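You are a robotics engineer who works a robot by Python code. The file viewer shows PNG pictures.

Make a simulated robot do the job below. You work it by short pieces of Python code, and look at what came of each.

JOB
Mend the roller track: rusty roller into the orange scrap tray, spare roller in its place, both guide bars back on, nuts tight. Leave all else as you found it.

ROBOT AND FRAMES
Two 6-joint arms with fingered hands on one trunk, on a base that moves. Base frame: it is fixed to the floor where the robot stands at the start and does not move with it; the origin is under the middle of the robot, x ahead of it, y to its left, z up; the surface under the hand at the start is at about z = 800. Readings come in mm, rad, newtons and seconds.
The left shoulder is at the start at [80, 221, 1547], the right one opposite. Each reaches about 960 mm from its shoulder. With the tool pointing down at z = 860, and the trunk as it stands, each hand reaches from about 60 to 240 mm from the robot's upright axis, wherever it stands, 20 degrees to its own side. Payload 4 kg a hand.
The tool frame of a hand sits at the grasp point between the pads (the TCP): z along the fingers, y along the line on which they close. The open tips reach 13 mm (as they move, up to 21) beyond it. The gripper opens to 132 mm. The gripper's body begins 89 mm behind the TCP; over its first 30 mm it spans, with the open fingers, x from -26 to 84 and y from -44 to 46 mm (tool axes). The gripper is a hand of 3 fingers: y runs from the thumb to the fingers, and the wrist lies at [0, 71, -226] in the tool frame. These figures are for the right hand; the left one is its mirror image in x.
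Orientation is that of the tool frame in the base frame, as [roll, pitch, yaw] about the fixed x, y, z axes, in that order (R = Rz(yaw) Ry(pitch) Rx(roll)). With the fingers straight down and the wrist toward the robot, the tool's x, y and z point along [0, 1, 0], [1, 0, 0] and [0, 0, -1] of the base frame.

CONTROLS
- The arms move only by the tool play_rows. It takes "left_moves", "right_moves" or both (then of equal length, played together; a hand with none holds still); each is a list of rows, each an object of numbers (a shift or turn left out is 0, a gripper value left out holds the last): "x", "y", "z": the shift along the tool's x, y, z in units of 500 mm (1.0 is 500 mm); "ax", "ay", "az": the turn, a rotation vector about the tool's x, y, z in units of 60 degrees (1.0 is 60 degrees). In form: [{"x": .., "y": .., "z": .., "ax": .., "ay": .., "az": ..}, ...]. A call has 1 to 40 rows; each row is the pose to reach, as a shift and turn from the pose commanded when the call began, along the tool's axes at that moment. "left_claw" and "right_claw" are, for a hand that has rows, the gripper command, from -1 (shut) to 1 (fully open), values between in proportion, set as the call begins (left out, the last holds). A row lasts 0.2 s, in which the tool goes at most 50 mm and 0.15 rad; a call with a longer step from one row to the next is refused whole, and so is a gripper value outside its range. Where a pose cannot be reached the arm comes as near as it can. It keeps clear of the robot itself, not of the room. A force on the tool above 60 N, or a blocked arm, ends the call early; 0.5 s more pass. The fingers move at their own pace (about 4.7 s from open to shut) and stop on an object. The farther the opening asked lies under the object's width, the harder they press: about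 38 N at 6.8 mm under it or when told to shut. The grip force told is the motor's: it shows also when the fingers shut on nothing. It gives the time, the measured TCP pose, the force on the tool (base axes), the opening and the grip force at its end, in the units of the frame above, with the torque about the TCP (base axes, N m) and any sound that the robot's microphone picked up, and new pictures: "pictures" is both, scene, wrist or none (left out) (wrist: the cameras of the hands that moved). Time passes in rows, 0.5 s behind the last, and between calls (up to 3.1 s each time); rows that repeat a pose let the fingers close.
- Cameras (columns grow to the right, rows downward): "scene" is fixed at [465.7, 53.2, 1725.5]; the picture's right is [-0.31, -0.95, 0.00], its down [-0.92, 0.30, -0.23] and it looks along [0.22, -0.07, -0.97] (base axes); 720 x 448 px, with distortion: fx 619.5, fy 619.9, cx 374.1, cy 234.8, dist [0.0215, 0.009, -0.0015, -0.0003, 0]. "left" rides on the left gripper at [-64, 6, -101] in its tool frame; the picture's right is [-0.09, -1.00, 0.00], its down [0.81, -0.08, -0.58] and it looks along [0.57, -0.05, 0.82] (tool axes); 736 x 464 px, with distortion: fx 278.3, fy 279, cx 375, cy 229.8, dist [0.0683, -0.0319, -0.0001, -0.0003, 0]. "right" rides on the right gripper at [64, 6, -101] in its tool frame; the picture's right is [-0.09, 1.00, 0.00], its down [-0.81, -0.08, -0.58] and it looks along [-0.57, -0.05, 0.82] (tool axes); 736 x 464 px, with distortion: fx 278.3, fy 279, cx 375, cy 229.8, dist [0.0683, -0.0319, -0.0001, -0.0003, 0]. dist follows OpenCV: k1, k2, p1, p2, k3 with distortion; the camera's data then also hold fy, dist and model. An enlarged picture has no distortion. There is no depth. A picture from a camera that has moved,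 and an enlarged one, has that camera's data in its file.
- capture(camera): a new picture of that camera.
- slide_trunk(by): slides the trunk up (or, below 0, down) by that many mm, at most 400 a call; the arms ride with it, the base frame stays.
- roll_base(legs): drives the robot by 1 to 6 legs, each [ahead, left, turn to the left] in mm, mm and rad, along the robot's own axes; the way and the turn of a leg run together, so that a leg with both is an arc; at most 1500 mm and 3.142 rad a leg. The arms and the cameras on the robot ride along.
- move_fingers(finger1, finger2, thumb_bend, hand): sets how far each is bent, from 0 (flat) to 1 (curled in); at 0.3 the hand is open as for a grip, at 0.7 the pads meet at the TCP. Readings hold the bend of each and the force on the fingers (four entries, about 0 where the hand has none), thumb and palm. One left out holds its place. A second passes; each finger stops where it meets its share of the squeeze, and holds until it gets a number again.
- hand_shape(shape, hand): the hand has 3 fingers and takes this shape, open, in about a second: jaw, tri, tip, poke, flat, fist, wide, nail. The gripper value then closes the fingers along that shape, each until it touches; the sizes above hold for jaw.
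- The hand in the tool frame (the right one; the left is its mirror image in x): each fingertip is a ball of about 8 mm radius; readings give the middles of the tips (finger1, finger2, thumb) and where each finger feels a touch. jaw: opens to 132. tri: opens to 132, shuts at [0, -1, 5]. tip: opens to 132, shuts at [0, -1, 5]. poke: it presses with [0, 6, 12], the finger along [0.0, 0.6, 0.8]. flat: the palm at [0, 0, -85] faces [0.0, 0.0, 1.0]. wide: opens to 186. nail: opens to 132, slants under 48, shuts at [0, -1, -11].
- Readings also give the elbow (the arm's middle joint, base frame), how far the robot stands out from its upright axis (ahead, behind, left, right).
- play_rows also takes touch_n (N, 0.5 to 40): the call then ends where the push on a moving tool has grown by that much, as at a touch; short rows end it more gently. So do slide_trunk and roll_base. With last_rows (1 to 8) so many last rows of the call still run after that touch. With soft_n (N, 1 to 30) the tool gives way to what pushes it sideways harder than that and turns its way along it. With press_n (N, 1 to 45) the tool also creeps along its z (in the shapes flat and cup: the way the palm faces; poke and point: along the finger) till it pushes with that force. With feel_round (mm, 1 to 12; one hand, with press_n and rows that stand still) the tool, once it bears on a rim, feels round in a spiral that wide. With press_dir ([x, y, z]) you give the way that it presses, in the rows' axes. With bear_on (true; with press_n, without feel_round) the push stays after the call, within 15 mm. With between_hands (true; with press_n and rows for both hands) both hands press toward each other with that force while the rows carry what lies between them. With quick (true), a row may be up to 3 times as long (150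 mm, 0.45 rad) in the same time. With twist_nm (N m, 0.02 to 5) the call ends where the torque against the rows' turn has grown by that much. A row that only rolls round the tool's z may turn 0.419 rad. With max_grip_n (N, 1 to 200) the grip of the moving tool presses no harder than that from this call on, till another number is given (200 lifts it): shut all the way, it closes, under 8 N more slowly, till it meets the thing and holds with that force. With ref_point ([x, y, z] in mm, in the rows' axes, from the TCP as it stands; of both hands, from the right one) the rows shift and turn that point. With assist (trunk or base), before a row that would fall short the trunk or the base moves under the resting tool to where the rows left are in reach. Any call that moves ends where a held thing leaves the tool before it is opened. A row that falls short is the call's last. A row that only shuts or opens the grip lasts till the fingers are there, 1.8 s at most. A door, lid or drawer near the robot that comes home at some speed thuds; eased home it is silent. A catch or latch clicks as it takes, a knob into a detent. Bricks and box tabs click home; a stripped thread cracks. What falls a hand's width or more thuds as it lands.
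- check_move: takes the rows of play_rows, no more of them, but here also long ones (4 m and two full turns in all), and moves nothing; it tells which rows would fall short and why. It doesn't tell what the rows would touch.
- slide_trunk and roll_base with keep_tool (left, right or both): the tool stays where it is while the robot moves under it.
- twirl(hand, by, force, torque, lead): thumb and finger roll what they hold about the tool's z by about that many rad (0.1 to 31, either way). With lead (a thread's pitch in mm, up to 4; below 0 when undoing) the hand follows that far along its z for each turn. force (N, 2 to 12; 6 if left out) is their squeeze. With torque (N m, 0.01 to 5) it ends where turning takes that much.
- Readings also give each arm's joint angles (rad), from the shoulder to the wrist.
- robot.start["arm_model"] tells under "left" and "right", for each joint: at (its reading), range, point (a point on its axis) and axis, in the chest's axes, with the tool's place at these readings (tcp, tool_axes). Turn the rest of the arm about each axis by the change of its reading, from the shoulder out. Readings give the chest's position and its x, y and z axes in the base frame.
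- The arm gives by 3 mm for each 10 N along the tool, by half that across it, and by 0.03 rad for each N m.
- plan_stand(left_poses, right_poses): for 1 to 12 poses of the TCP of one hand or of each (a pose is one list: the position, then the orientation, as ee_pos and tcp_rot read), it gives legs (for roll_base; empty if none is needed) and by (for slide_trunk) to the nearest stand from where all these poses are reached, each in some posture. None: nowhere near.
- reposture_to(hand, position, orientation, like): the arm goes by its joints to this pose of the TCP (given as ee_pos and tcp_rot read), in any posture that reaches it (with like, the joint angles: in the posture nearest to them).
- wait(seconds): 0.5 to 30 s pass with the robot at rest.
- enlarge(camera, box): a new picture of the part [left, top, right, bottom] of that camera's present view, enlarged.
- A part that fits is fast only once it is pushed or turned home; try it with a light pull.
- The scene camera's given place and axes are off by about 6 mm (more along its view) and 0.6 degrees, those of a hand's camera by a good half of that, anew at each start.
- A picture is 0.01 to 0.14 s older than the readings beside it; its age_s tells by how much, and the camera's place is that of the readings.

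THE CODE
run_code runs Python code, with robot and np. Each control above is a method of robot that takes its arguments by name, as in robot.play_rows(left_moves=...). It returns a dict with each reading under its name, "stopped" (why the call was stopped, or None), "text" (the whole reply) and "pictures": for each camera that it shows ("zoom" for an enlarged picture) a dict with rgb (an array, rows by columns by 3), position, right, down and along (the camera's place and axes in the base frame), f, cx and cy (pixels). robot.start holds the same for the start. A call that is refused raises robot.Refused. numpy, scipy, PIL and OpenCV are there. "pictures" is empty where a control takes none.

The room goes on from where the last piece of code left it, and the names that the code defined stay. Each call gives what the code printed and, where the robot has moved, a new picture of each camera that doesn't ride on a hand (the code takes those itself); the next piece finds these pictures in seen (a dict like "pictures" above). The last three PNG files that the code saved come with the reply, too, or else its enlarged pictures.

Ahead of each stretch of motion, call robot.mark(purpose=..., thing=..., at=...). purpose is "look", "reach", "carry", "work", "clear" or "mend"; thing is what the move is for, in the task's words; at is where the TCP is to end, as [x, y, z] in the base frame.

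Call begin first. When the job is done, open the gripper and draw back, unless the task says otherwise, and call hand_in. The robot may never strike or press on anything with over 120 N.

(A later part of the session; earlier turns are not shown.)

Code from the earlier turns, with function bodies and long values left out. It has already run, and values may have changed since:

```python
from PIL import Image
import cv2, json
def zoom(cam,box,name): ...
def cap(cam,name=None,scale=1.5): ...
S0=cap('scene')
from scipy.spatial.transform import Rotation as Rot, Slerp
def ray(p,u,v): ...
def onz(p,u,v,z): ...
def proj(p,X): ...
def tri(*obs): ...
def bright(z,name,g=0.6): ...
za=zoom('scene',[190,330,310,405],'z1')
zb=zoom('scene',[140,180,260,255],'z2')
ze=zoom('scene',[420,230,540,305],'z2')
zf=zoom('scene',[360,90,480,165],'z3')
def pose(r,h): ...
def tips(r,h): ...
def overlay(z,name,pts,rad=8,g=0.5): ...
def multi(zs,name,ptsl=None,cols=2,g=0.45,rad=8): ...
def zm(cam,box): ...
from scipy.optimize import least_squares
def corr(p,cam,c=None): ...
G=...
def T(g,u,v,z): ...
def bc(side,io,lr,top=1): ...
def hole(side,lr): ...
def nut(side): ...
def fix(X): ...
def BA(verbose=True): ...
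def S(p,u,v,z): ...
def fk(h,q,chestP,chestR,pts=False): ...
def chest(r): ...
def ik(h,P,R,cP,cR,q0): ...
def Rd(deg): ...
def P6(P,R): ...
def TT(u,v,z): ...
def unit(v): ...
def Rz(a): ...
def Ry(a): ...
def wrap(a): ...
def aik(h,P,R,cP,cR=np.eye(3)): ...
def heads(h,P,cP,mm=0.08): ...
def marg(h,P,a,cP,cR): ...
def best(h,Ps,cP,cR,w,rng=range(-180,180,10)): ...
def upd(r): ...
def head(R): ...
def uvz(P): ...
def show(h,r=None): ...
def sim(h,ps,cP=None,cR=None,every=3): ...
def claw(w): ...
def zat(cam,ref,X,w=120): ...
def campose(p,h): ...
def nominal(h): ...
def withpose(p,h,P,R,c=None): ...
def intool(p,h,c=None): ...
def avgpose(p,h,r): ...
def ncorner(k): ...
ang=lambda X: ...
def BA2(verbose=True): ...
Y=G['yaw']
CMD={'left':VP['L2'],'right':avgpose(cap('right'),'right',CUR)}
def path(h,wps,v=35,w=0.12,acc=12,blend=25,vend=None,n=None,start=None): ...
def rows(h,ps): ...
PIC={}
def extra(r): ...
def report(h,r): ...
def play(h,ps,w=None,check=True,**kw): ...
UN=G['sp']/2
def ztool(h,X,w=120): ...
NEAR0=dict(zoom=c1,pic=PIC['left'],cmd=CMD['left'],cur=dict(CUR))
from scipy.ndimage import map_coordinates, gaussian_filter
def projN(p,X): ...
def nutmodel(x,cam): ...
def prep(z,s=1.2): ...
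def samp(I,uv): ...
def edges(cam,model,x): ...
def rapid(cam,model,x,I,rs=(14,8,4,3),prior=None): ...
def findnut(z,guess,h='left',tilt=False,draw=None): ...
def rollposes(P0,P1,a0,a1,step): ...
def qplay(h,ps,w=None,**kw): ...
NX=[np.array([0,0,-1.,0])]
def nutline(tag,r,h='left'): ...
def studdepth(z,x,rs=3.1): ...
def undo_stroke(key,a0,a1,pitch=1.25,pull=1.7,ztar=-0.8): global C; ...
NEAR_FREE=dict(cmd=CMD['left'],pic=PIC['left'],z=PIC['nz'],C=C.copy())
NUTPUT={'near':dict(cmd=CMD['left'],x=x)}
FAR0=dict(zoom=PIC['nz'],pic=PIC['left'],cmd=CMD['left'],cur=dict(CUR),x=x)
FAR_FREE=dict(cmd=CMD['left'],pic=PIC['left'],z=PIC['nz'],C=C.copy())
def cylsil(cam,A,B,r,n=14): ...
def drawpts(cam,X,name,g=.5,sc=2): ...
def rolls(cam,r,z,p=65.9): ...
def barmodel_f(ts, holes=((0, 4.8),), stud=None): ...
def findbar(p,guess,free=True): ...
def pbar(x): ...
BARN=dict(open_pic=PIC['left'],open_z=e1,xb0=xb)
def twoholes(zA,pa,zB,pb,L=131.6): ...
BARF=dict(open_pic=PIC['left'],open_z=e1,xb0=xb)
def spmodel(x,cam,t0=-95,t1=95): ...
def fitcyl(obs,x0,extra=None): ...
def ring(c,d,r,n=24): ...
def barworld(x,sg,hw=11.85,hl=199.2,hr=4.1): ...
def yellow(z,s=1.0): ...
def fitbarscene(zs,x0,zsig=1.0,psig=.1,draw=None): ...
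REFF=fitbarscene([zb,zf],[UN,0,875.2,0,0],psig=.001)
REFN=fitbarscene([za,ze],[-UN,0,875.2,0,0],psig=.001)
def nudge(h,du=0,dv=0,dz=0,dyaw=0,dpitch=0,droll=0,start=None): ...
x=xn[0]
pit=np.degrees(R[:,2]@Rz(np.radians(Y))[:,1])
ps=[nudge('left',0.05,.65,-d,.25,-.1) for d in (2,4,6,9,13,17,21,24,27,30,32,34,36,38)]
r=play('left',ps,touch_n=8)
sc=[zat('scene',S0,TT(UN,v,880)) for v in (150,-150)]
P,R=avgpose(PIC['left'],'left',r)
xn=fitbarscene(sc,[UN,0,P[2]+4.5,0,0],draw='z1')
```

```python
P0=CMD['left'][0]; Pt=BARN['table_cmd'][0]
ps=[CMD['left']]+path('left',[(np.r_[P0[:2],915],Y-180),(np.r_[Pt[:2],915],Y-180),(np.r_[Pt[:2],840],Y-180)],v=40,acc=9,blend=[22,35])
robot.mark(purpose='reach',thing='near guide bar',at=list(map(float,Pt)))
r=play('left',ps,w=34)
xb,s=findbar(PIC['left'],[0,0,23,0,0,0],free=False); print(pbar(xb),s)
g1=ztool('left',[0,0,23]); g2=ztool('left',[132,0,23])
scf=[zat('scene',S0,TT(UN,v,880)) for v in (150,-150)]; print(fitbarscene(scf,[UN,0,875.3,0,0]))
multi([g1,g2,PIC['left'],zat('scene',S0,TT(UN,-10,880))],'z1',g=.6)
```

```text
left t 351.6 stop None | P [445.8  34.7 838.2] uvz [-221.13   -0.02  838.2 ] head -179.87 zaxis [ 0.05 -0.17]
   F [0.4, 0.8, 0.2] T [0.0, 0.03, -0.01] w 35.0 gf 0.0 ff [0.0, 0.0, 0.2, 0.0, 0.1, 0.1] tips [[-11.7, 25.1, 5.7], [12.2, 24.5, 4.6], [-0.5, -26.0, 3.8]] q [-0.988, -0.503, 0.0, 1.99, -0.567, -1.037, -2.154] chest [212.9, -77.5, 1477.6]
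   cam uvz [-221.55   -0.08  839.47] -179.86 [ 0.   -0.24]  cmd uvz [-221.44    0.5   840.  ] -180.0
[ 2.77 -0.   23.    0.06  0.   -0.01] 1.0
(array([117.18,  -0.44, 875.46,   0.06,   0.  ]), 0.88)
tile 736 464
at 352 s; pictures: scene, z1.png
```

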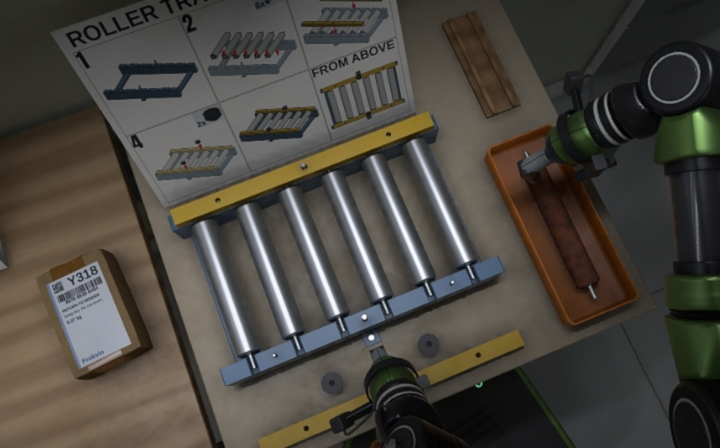

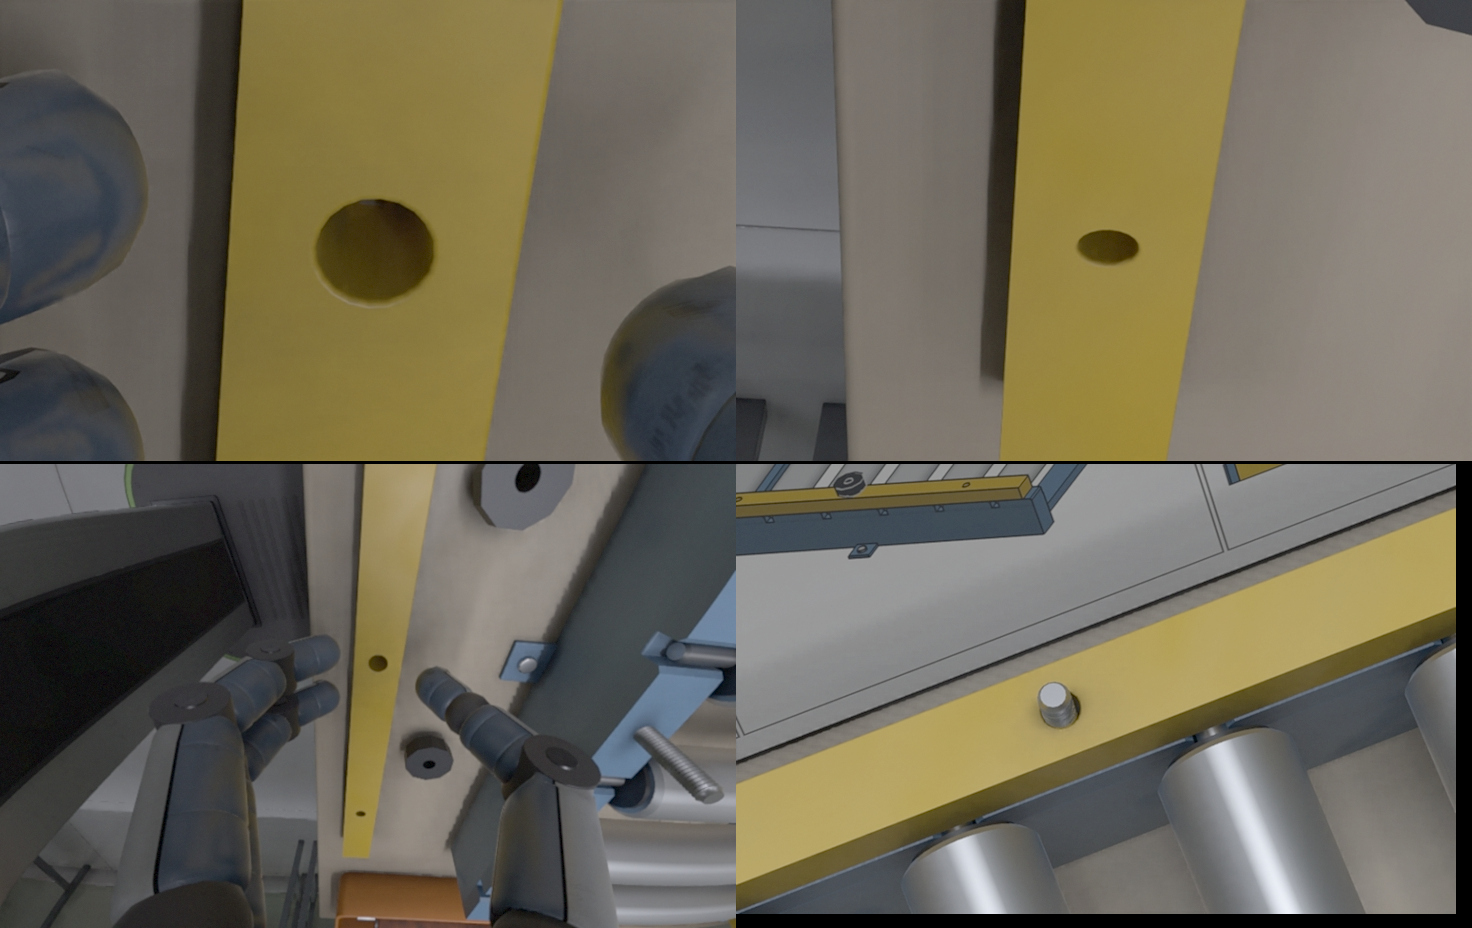

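```python
A,yw=twoholes(g1,(375,251),g2,(372,247)); print(A,yw)
Pc,Rc=CMD['left']; Pg=Pc+Rc@np.array([A[0],-.3,A[2]+2.0]); print(uvz(Pg))
assert 814.5<Pg[2]<818
r=play('left',path('left',[(Pg,None)],v=12,acc=6,vend=4))
if np.linalg.norm(r['left_wrist_force'])<5:
    r=play('left',[CMD['left']],w=8,max_grip_n=25); print(r.get('left_touch'))
    xb,s=findbar(PIC['left'],[0,.4,-2,0,0,0]); print(pbar(xb),s)
    if 19<r['left_gripper_width']<25 and min(r['left_finger forces'][:2])>5:
        robot.mark(purpose='carry',thing='near guide bar',at=list(map(float,BARN['Pb'])))
        r=play('left',path('left',[(np.r_[Pg[:2],918],None),(TT(-UN+.6,0,918),None),(TT(-UN+.6,0,908),None)],v=28,acc=7,vend=5,blend=[50,10]))
        P,R=avgpose(PIC['left'],'left',r); pit=np.degrees(R[:,2]@Rz(np.radians(Y))[:,1])
        xb,s=findbar(PIC['left'],[0,.4,-2,0,0,0]); print(pbar(xb),s)
        sc=[zat('scene',S0,TT(-UN,v,890)) for v in (150,-150)]
        xn=fitbarscene(sc,[-UN,0,P[2]+3,0,pit],draw='z1'); print('now',xn)
        multi([BARN['up_pic'],PIC['left']],'z2',g=.6)
```

```text
[ 0.9  -0.39 21.71] -0.01800995650146942
[-221.14   -0.4   816.29]
left t 352.8 stop None | P [446.1  33.9 817.2] uvz [-220.89   -0.84  817.2 ] head -179.88 zaxis [0.3  0.31]
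   F [0.2, -0.6, -0.7] T [-0.01, -0.03, -0.03] w 35.0 gf 0.0 ff [0.0, 0.1, 0.0, 0.0, 0.1, 0.0] tips [[-11.7, 25.1, 5.7], [12.2, 24.5, 4.6], [-0.5, -26.0, 3.8]] q [-0.991, -0.482, 0.0, 1.911, -0.595, -0.991, -2.114] chest [212.9, -77.5, 1477.6]
   cam uvz [-219.34   -0.22  816.63] -179.89 [0.2  0.28]  cmd uvz [-221.14   -0.4   816.29] -180.0
left t 353.9 stop None | P [446.9  34.  815.8] uvz [-220.09   -0.8   815.8 ] head -179.88 zaxis [0.3  0.31]
   F [-0.3, -0.2, -0.3] T [0.0, -0.02, -0.01] w 23.4 gf 25.2 ff [10.7, 10.7, 0.1, 0.1, 21.5, 0.0] tips [[-12.2, 18.4, 5.5], [11.7, 18.7, 3.8], [0.1, -15.7, 1.8]] q [-0.995, -0.482, 0.0, 1.908, -0.597, -0.991, -2.108] chest [213.0, -77.4, 1477.5]
   >> left_mean force: [0.04, 0.09, 0.38]
   >> right_mean force: [-0.02, 0.2, 0.05]
   cam uvz [-221.81   -0.7   815.6 ] -179.8 [0.13 0.3 ]  cmd uvz [-221.14   -0.4   816.29] -180.0
[[-11.9, 13.8, 4.3], [11.7, 13.8, 4.1], [0.7, -9.9, 2.5]]
[ 3.58  2.05 -2.24  0.03  0.   -0.14] 1.0
left t 356.8 stop None | P [551.   39.7 908.2] uvz [-115.85   -2.66  908.2 ] head -179.82 zaxis [0.18 0.3 ]
   F [-0.1, 0.3, -1.4] T [-0.03, 0.03, -0.01] w 23.1 gf 25.4 ff [11.4, 11.2, 0.0, 0.0, 22.6, 0.0] tips [[-12.2, 18.6, 5.1], [12.5, 18.7, 3.6], [0.1, -15.7, 1.8]] q [-0.717, -0.283, 0.0, 2.04, -0.37, -1.157, -2.564] chest [213.4, -77.6, 1477.6]
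   cam uvz [-116.54    0.49  908.43] -179.81 [0.08 0.26]  cmd uvz [-115.95    0.    908.  ] -180.0
[ 0.1   1.61 -2.28  0.12  0.    1.  ] 1.0
tile 720 450
now (array([-118.52,   -0.49,  912.49,    0.15,    0.21]), 1.36)
tile 736 464
at 357 s; pictures: scene, z1.png, z2.png
```

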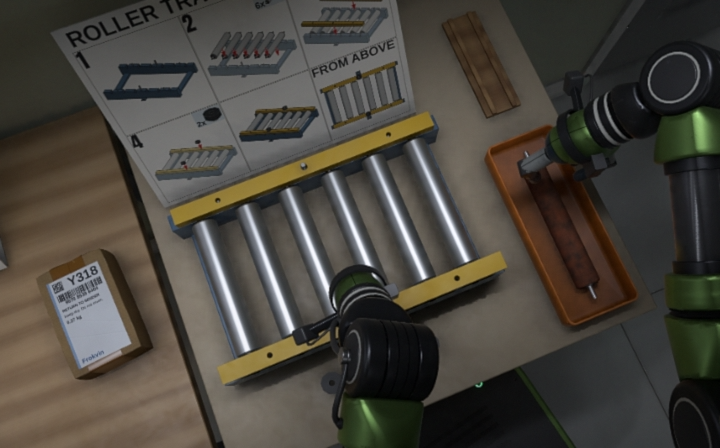

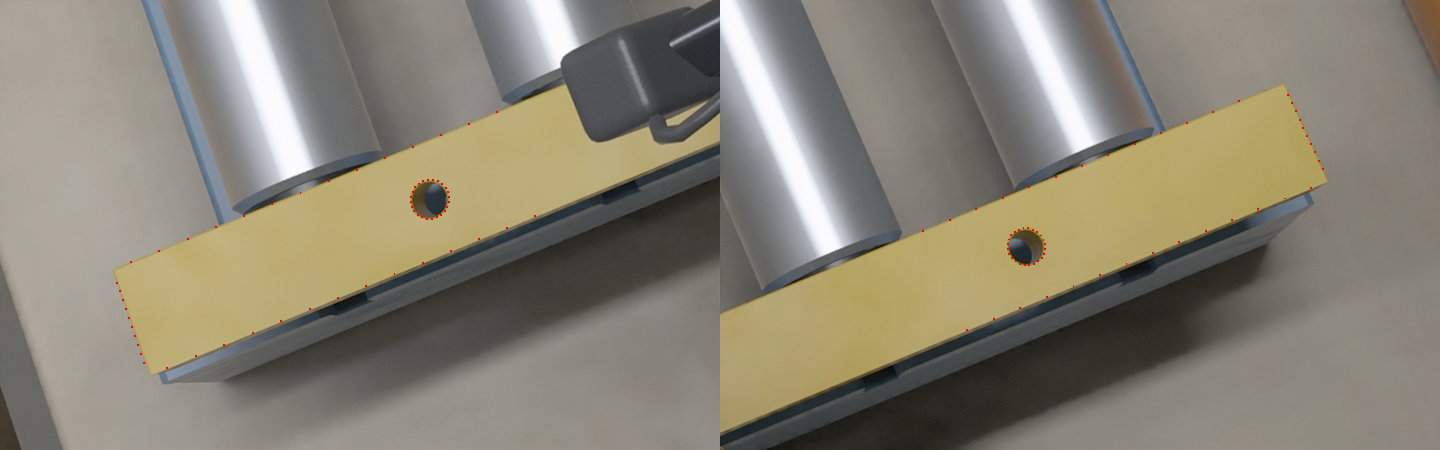

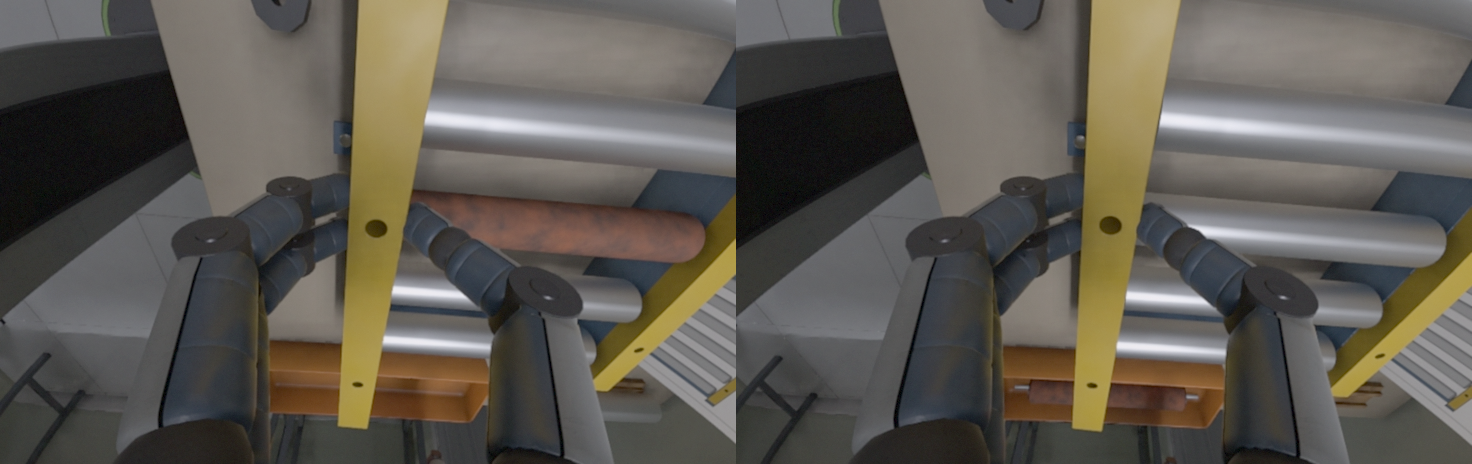

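```python
x=xn[0]
ps=[nudge('left',t*(-116.6-x[0]),t*(0.15-x[1]),tz*(907.5-x[2]),t*(-x[3]*.5),0) for t,tz in ((.6,.4),(1,1))]
r=play('left',ps)
P,R=avgpose(PIC['left'],'left',r); pit=np.degrees(R[:,2]@Rz(np.radians(Y))[:,1])-.5
sc=[zat('scene',S0,TT(-UN,v,890)) for v in (150,-150)]
xn=fitbarscene(sc,[-UN,0,907,0,pit]); print('now',xn); x=xn[0]
ims=[]
for z,sg in zip(sc,(1,-1)):
    cam=corr(z,'scene'); X=barworld(x,sg)[0][-24:]; drawpts(cam,np.vstack([X,X-[0,0,17]]),'z1',g=.6,sc=8); u,v=projN(cam,X).mean(0)*8
    ims.append(Image.open('z1.png').crop((int(u-300),int(v-300),int(u+300),int(v+300))))
o=Image.new('RGB',(1200,600)); o.paste(ims[0],(0,0)); o.paste(ims[1],(600,0)); o.save('z1.png')
PIC['right']=cap('right'); bright(zat('right',PIC['right'],TT(-UN,-190,890),200),'z2')
```

```text
left t 357.8 stop None | P [553.9  44.4 903.6] uvz [-112.61    1.81  903.6 ] head -179.87 zaxis [0.18 0.3 ]
   F [0.1, 0.6, -1.2] T [-0.03, -0.02, -0.05] w 23.1 gf 25.5 ff [11.4, 11.2, 0.0, 0.0, 22.6, 0.1] tips [[-12.2, 18.6, 5.1], [12.5, 18.7, 3.6], [0.1, -15.7, 1.8]] q [-0.709, -0.279, 0.0, 2.021, -0.368, -1.14, -2.567] chest [213.4, -77.6, 1477.6]
   cam uvz [-113.47    1.35  902.89] -179.95 [0.11 0.21]  cmd uvz [-114.04    0.64  903.01] -180.07
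now (array([-115.99,    0.87,  906.88,    0.09,   -0.27]), 1.28)
at 358 s; pictures: scene, z1.png, z2.png
```

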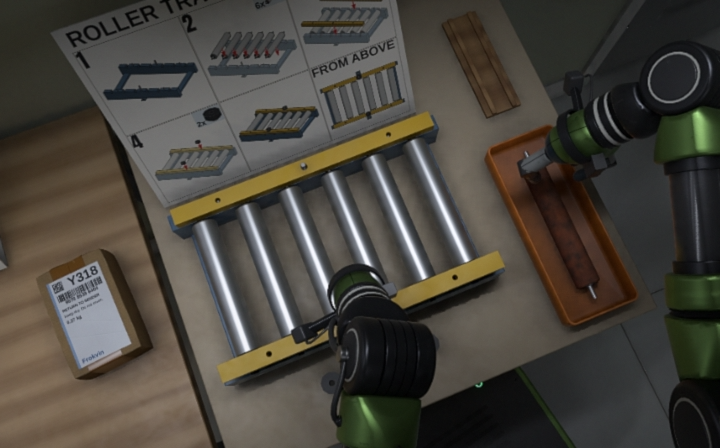

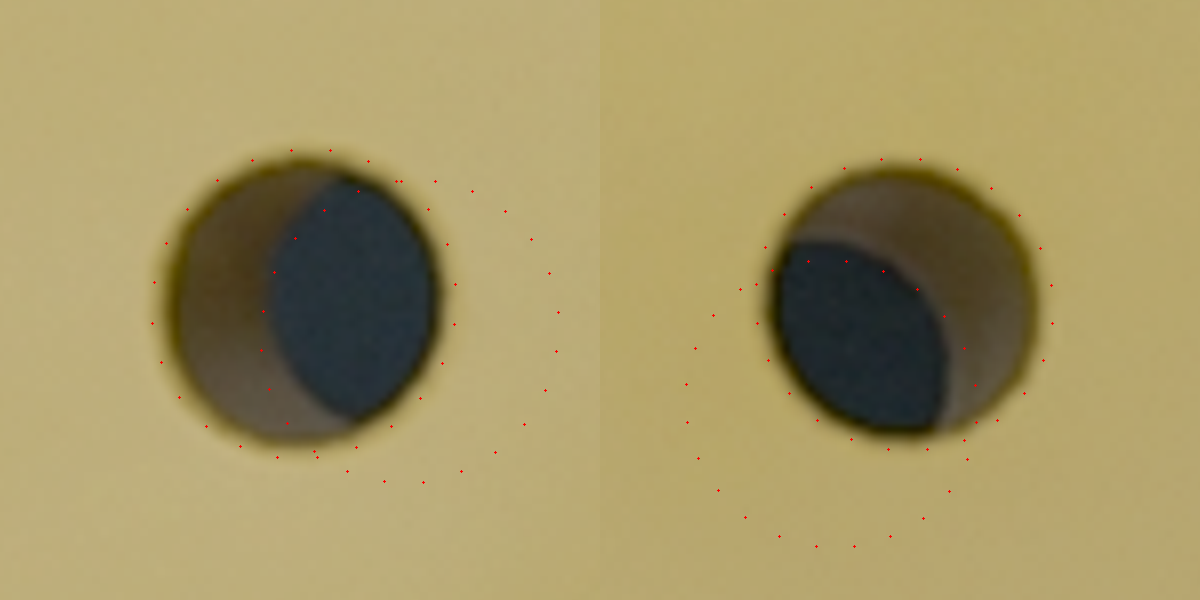

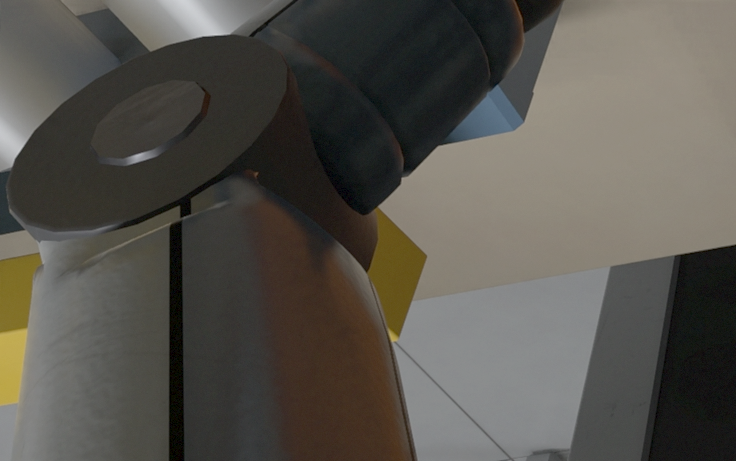

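```python
ps=[nudge('left',-.75,-.55,-d,0,0,2.5) for d in (.5,1.5,3.5,6,9,13,17,21,24,27,30,32,34,36)]
r=play('left',ps,touch_n=8)
sc=[zat('scene',S0,TT(-UN,v,880)) for v in (150,-150)]
P,R=avgpose(PIC['left'],'left',r)
xn=fitbarscene(sc,[-UN,0,P[2]+4,0,0],draw='z1'); print('now',xn)
multi([BARN['z'],ztool('left',[0,0,-3],200),BARN['pic'],PIC['left']],'z2',g=.6)
```

```text
left t 361.4 stop stopped in row 14 (left hand): the force on the tool changed by as much as was asked; the commanded pose now lies on the row's line, as far along as the tool got | P [551.8  41.9 871.9] uvz [-114.89   -0.53  871.9 ] head -179.98 zaxis [-2.45  0.05]
   F [0.9, 0.2, 0.1] T [0.03, -0.01, 0.01] w 22.2 gf 24.8 ff [11.1, 10.8, 0.1, 0.0, 22.4, 0.0] tips [[-11.7, 17.5, 4.0], [12.5, 18.5, 4.3], [-0.1, -16.8, 2.7]] q [-0.695, -0.258, 0.0, 1.923, -0.346, -1.1, -2.567] chest [211.6, -77.7, 1478.7]
   >> stopped in row 14 (left hand): the force on the tool changed by as much as was asked; the commanded pose now lies on the row's line, as far along as the tool got
   cam uvz [-115.56    1.13  871.96] -179.89 [-2.39  0.16]  cmd uvz [-115.22    0.3   871.93] -179.94
tile 720 450
now (array([-115.66,    0.62,  875.94,    0.03,    0.01]), 1.09)
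tile 736 464
at 361 s; pictures: scene, z1.png, z2.png
```

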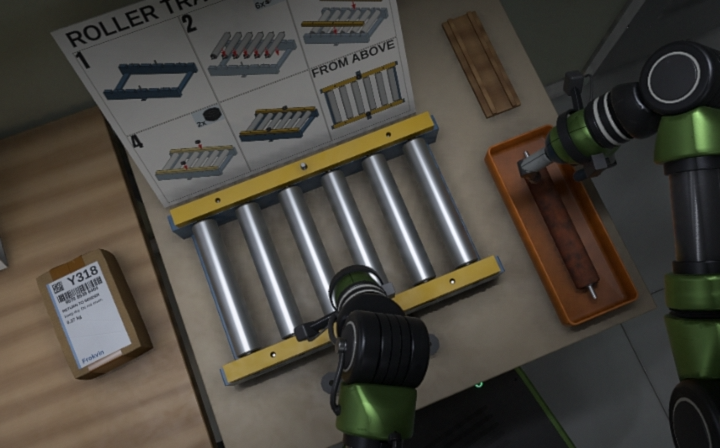

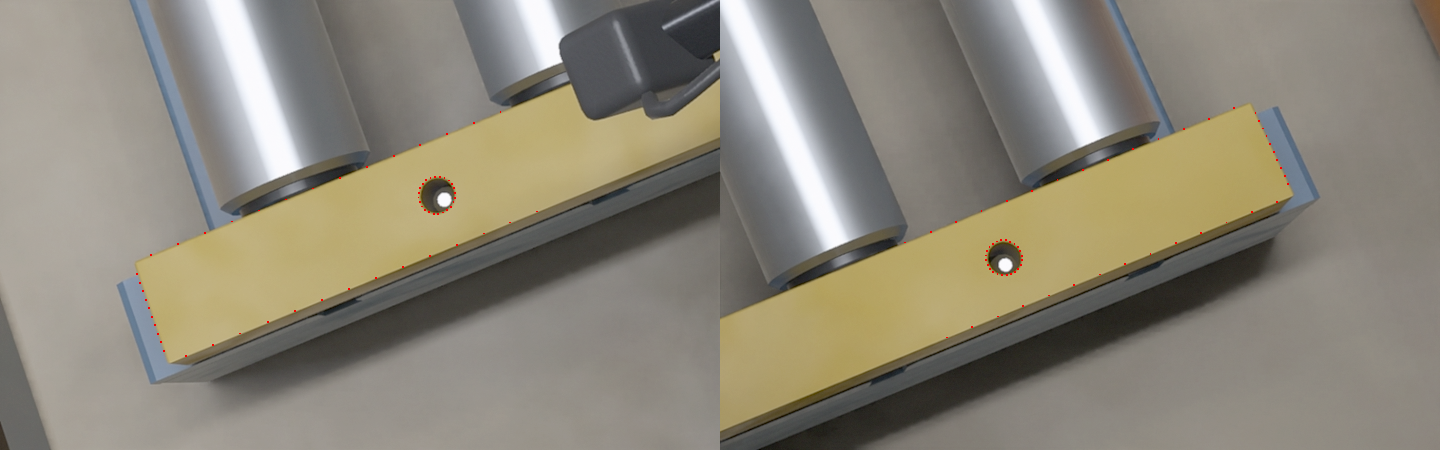

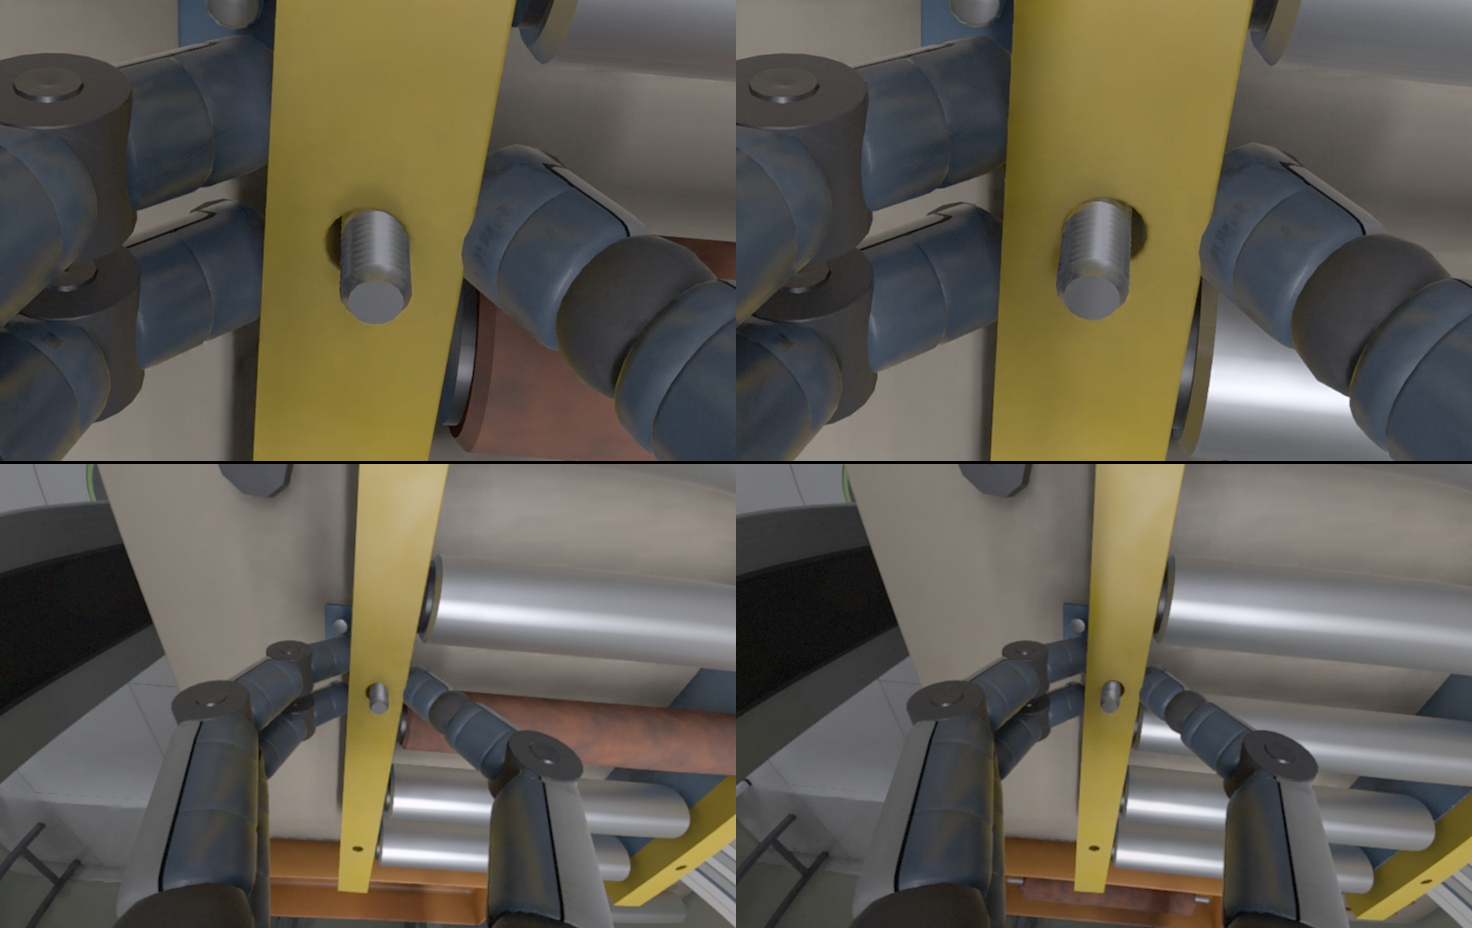

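```python
P0=CMD['left'][0]; Pt=NUTPUT['far']['cmd'][0]
ps=[CMD['left']]+path('left',[(np.r_[P0[:2],912],Y-180),(np.r_[Pt[:2],908],Y-124),(np.r_[Pt[:2],840],Y-116)],v=35,acc=9,blend=[10,20])
robot.mark(purpose='reach',thing='far nut',at=list(map(float,Pt)))
r=play('left',ps,w=40)
z=ztool('left',[0,0,23],160); x,s=findnut(z,[0,0,23],draw='z1'); print(x,s); P,R=avgpose(PIC['left'],'left',r); print(uvz(P+R@x[:3]))
sc=[zat('scene',S0,TT(-UN,v,880)) for v in (150,-150)]; print(fitbarscene(sc,[-UN,0,875.5,0,0]))
multi(sc+[PIC['left'],zat('scene',S0,TT(-UN,0,880))],'z2',g=.6)
```

```text
left t 365.9 stop None | P [492.3 -35.4 839.8] uvz [-179.84  -73.31  839.8 ] head -116.39 zaxis [-0.34 -0.08]
   F [-0.1, -0.1, -0.6] T [0.01, 0.01, 0.01] w 39.7 gf 0.0 ff [0.1, 0.1, 0.1, 0.0, 0.1, 0.0] tips [[-12.3, 28.0, 4.8], [12.0, 28.2, 5.9], [0.8, -29.7, 4.3]] q [-1.089, -0.087, 0.0, 1.665, -0.646, -1.857, -1.227] chest [211.6, -78.0, 1478.8]
   cam uvz [-178.9   -73.51  840.57] -116.39 [-0.26 -0.15]  cmd uvz [-180.28  -72.44  840.  ] -116.0
[-0.77  0.29 22.26 24.75] 1.0
[-180.31  -73.37  817.93]
(array([-116.08,    0.62,  875.69,    0.03,    0.  ]), 1.1)
tile 736 464
at 366 s; pictures: scene, z1.png, z2.png
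```

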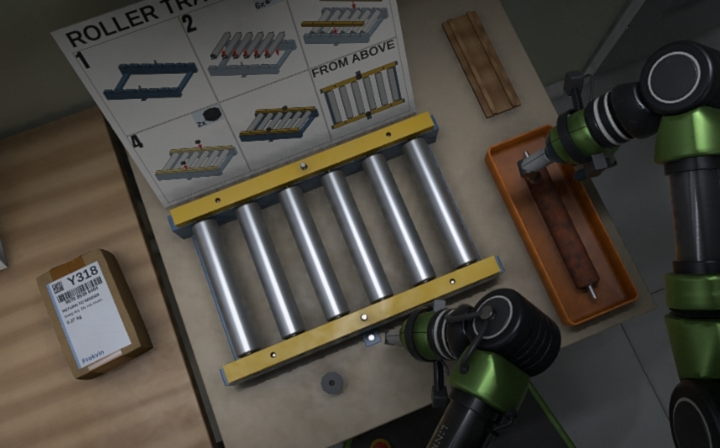

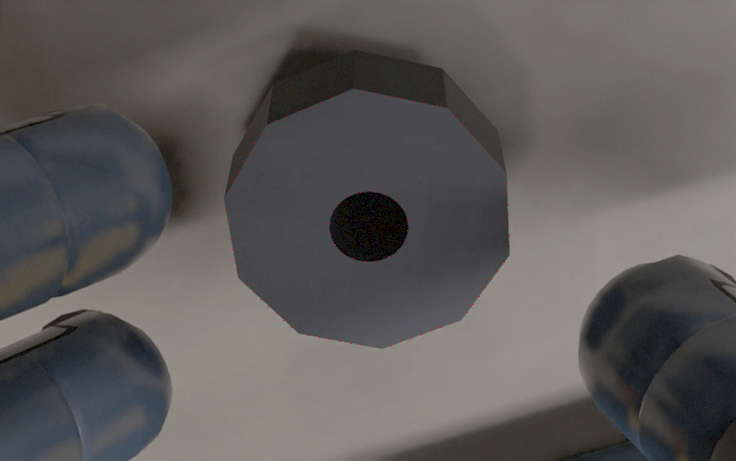

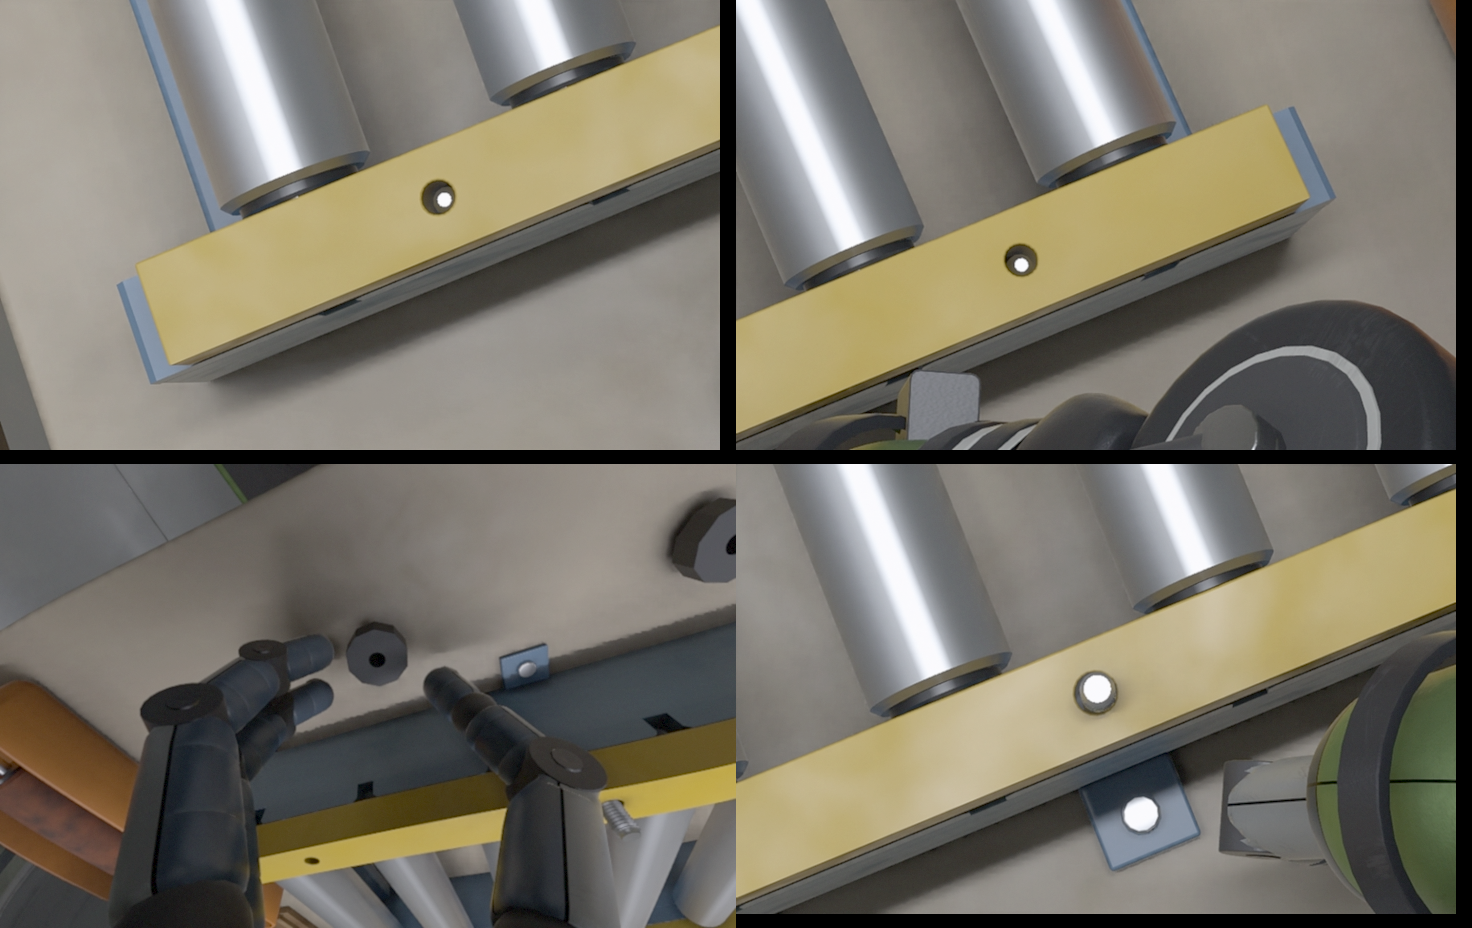

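```python
CMD['left']=(P,CMD['left'][1]); Pg=P+R@np.array([x[0]-.2,x[1]-.4,x[2]+.8]); print(uvz(Pg))
r=qplay('left',path('left',[(Pg,None)],v=12,acc=6,vend=4)); NX[0]=np.array([0,0,-1.,0]); x,s,P,R=nutline('at',r)
assert np.hypot(x[0],x[1])<2.2 and abs(x[2]+.8)<2
r=qplay('left',[CMD['left']],w=18,max_grip_n=12); x,s,P,R=nutline('grip',r); print(findnut(PIC['nz'],x[:3],tilt=True),r['left_finger forces'],r.get('left_touch'))
assert 22<r['left_gripper_width']<30
robot.mark(purpose='carry',thing='far nut',at=list(map(float,TT(UN+1.5,0,896))))
ps=path('left',[(np.r_[Pg[:2],915],Y-126),(TT(-20,-35,920),Y-104),(TT(UN+1.8,.2,919),Y-66),(TT(UN+1.8,.2,910),Y-62)],v=35,acc=7,vend=5,blend=[22,50,7])
r=play('left',ps); x,s,P,R=nutline('above',r); print(findnut(PIC['nz'],x[:3],tilt=True))
multi([FAR_FREE['pic'],PIC['left'],FAR_FREE['z'],PIC['nz']],'z1',g=.55)
```

```text
[-180.31  -72.92  817.13]
at t 367.2  pose [-180.71  -72.83  815.98] -116.3 [-0.3  -0.11] cmd [-180.31  -72.92  817.13] F [0.3, 1.1, 0.2] Tz 0.0 w 39.7 gf 0.1 nut [ 0.82 -0.41 -1.32 24.94] 0.96
grip t 368.2  pose [-180.72  -72.9   815.88] -116.3 [-0.3  -0.12] cmd [-180.31  -72.92  817.13] F [0.1, 0.2, -1.2] Tz 0.01 w 24.2 gf 8.4 nut [ 0.15  1.67 -2.18 22.25] 0.94
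   >> left_mean force: [-0.08, -0.09, -0.12]
(array([ 0.4 ,  1.68, -1.81, 22.25,  1.35,  0.55]), 0.96) [3.3, 3.9, 0.0, 0.0, 7.4, 0.0] [[-7.9, 15.1, 5.5], [8.2, 14.8, 4.7], [0.1, -13.9, 3.8]]
left t 372.6 stop None | P [784.   59.1 908.3] uvz [117.95  -0.21 908.3 ] head -61.96 zaxis [ 0.09 -0.25]
   F [-0.8, 0.6, -0.8] T [0.04, 0.0, -0.01] w 24.4 gf 12.4 ff [5.0, 5.5, 0.0, 0.0, 10.5, 0.1] tips [[-12.0, 19.5, 4.0], [12.4, 19.2, 5.2], [-0.3, -20.4, 3.3]] q [-0.518, 0.716, 0.0, 0.719, -0.483, -1.937, -0.808] chest [214.1, -77.2, 1478.0]
   cam uvz [118.28  -1.13 908.55] -61.93 [ 0.09 -0.34]  cmd uvz [118.35   0.2  910.  ] -62.0
above t 372.6  pose [118.11  -0.67 908.42] -61.9 [ 0.09 -0.3 ] cmd [118.35   0.2  910.  ] F [-0.8, 0.6, -0.8] Tz -0.01 w 24.4 gf 12.4 nut [ 0.53  1.66 -1.92 22.94] 0.96
(array([ 0.47,  1.68, -2.01, 22.24,  1.3 , -0.19]), 0.96)
tile 736 464
at 373 s; pictures: scene, z1.png
```

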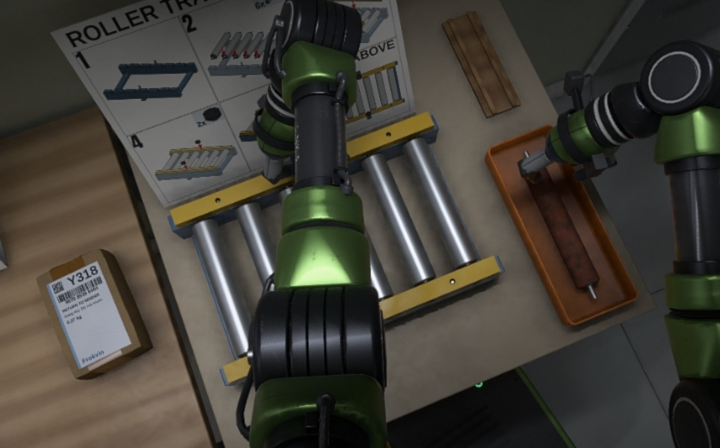

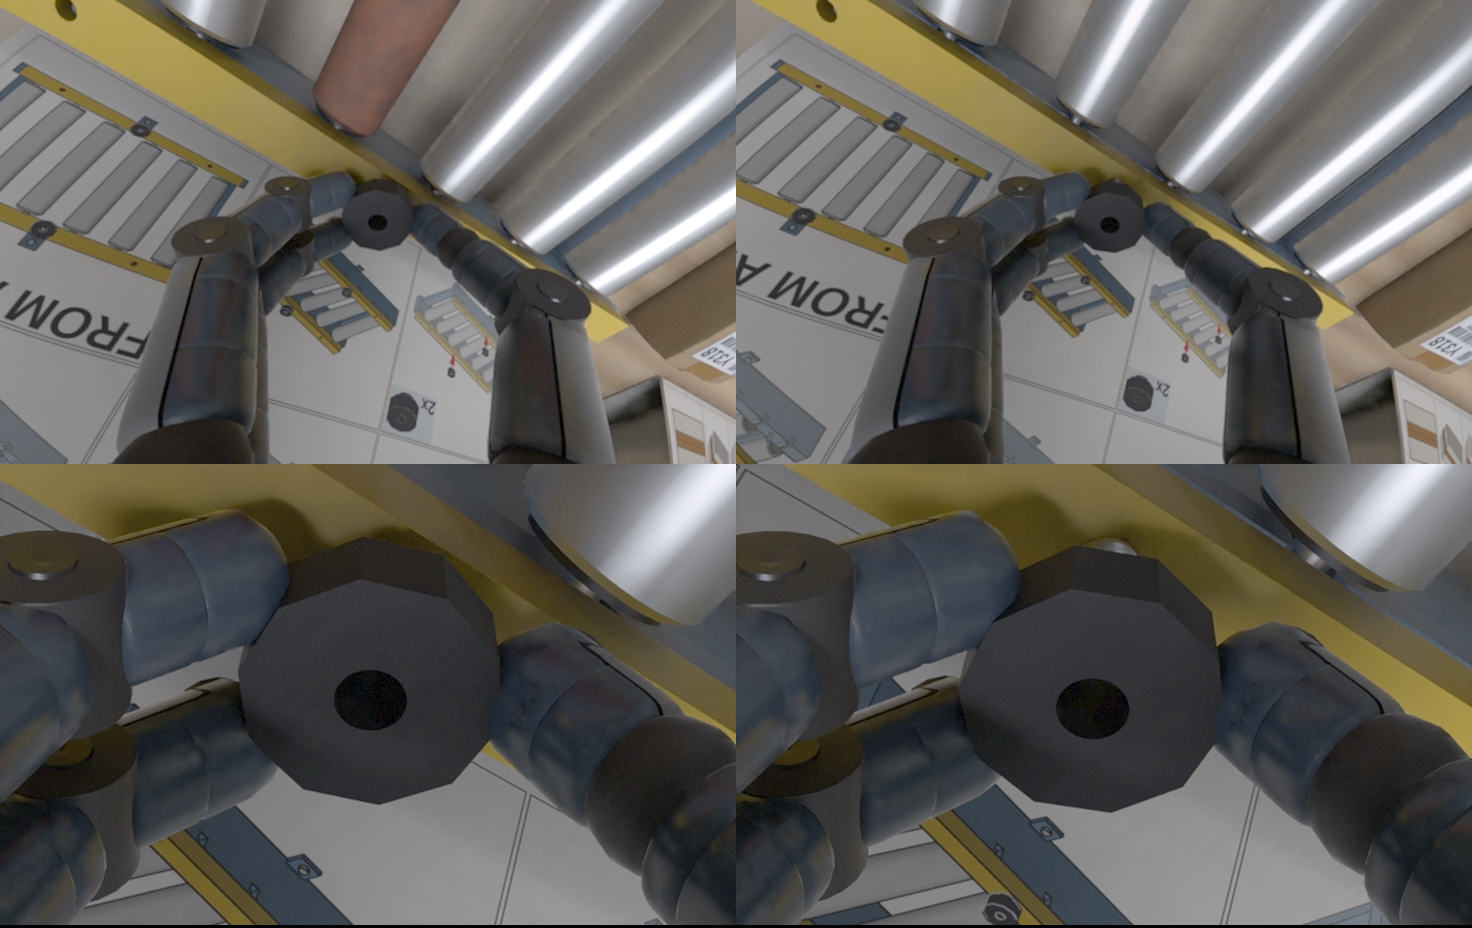

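```python
mask=np.zeros((464,736),np.uint8)
cv2.fillPoly(mask,[np.array([(108,464),(140,330),(168,225),(205,208),(260,178),(330,164),(380,172),(440,195),(520,255),(595,280),(620,464),(485,464),(485,335),(445,280),(410,245),(380,260),(340,255),(275,310),(278,464)])],1)
BARPOSE={'old':{1:(116.62,.19,.02),-1:(-116.6,.14,.01)},'new':{1:(117.18,-.44,.06),-1:(-116.08,.62,.03)}}
def trackmodel(which,campos):
    A=[];B=[]; cu=uvz(campos)
    for sd in (1,-1):
        u0,v0,yw=BARPOSE[which][sd]; R=Rz(np.radians(G['yaw']+yw)); c=TT(u0,v0,875.3); a_=[];b_=[]
        for e in (1,-1):
            for t in np.arange(-194,195,5.): a_.append([e*11.95,t,0]);b_.append([e*11.95,t+.1,0])
            for t in np.linspace(-9,9,8): a_.append([t,e*199.2,0]);b_.append([t+.1,e*199.2,0])
            for a in np.linspace(0,2*np.pi,20,endpoint=False): a_.append([3.9*np.cos(a),e*131.55+3.9*np.sin(a),0]);b_.append([3.9*np.cos(a+.01),e*131.55+3.9*np.sin(a+.01),0])
        A+=list(np.array(a_)@R.T+c);B+=list(np.array(b_)@R.T+c)
    return np.array(A),np.array(B)
def locate(pic,P,R,which,draw=None):
    I=prep(pic,.7); A,B=trackmodel(which,P); x=np.zeros(6)
    mk=lambda x:withpose(pic,'left',P+x[:3],Rot.from_rotvec(x[3:]/1000).as_matrix()@R)
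    cam=mk(x); dep=(A-cam['position'])@cam['along']; lat=np.linalg.norm(A-cam['position'],axis=1)
    ok=dep>0.5*lat; A,B=A[ok],B[ok]; uv=projN(cam,A); ok=(uv[:,0]>4)&(uv[:,0]<731)&(uv[:,1]>4)&(uv[:,1]<459); A,B,uv=A[ok],B[ok],uv[ok]
    ok=mask[uv[:,1].astype(int),uv[:,0].astype(int)]==0; A,B=A[ok],B[ok]
    for r_ in (4,3,2,1.5):
        cam=mk(x); a=projN(cam,A); t=projN(cam,B)-a; t/=np.linalg.norm(t,axis=1)[:,None]; n=np.c_[-t[:,1],t[:,0]]
        s=np.arange(-r_-1,r_+1.01,.125); V=samp(I,a[:,None]+s[None,:,None]*n[:,None]); g=np.linalg.norm(V[:,16:]-V[:,:-16],axis=-1); ss=s[8:-8]
        j=np.argmax(g,1); W=(np.abs(ss[None]-ss[j][:,None])<=1)*g**4; off=(W*ss).sum(1)/W.sum(1); tg=a+off[:,None]*n; w=np.minimum(g.max(1)/.06,1)*(np.abs(ss[j])<r_)
        o=least_squares(lambda x:np.r_[w*np.sum((projN(mk(x),A)-tg)*n,1)/.7,x/[2,2,2,1.5,1.5,1.5]],x,loss='soft_l1'); x=o.x
    if draw: drawpts(mk(x),A,draw)
    return P+x[:3],Rot.from_rotvec(x[3:]/1000).as_matrix()@R,round(float(np.sqrt(np.mean(o.fun**2))),2)
def studtool(P,R,sd,z=887.3): return R.T@(TT(sd*116.6,0.15,z)-P)
for nm,ref,sd in (('FAR0',FAR0,1),('FAR_FREE',FAR_FREE,1),('NEAR0',NEAR0,-1),('NEAR_FREE',NEAR_FREE,-1)):
    Pl,Rl,e=locate(ref['pic'],*campose(ref['pic'],'left'),'old'); xr=findnut(ref.get('zoom') or ref['z'],[0,0,-1],tilt=True)[0]
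    print(nm,uvz(Pl),uvz(campose(ref['pic'],'left')[0]),e,'stud',studtool(Pl,Rl,sd),'nut',xr)
Pl,Rl,e=locate(PIC['left'],P,R,'new',draw='z1'); print('now',uvz(Pl),e,studtool(Pl,Rl,1))
drawpts(withpose(PIC['nz'],'left',Pl,Rl),TT(116.6,.15,875.3)+4*np.array([[np.cos(a),np.sin(a),0] for a in np.linspace(0,6.28,24)]),'z2')
```

```text
FAR0 [116.18  -0.48 892.12] [118.85  -1.12 890.73] 0.57 stud [-0.67 -0.39  4.82] nut [-0.64 -0.86 -0.56 14.13  0.19 -0.26]
FAR_FREE [117.37   0.37 898.19] [118.64   0.41 897.19] 0.35 stud [-0.74 -0.19 10.89] nut [-0.05  0.09 -0.71 26.51  1.34  0.15]
NEAR0 [-115.97    0.63  891.28] [-116.56    0.25  890.66] 0.38 stud [-0.03  0.78  3.98] nut [ 0.15  0.49 -1.08 22.19  0.22  0.25]
NEAR_FREE [-115.96    0.58  902.21] [-115.45    0.1   901.81] 0.46 stud [-0.62  0.54 14.9 ] nut [ 0.69  1.33 -0.84 13.07  1.26 -1.41]
now [117.41   0.07 909.63] 0.34 [-0.64 -0.59 22.33]
at 373 s; pictures: z1.png, z2.png
```

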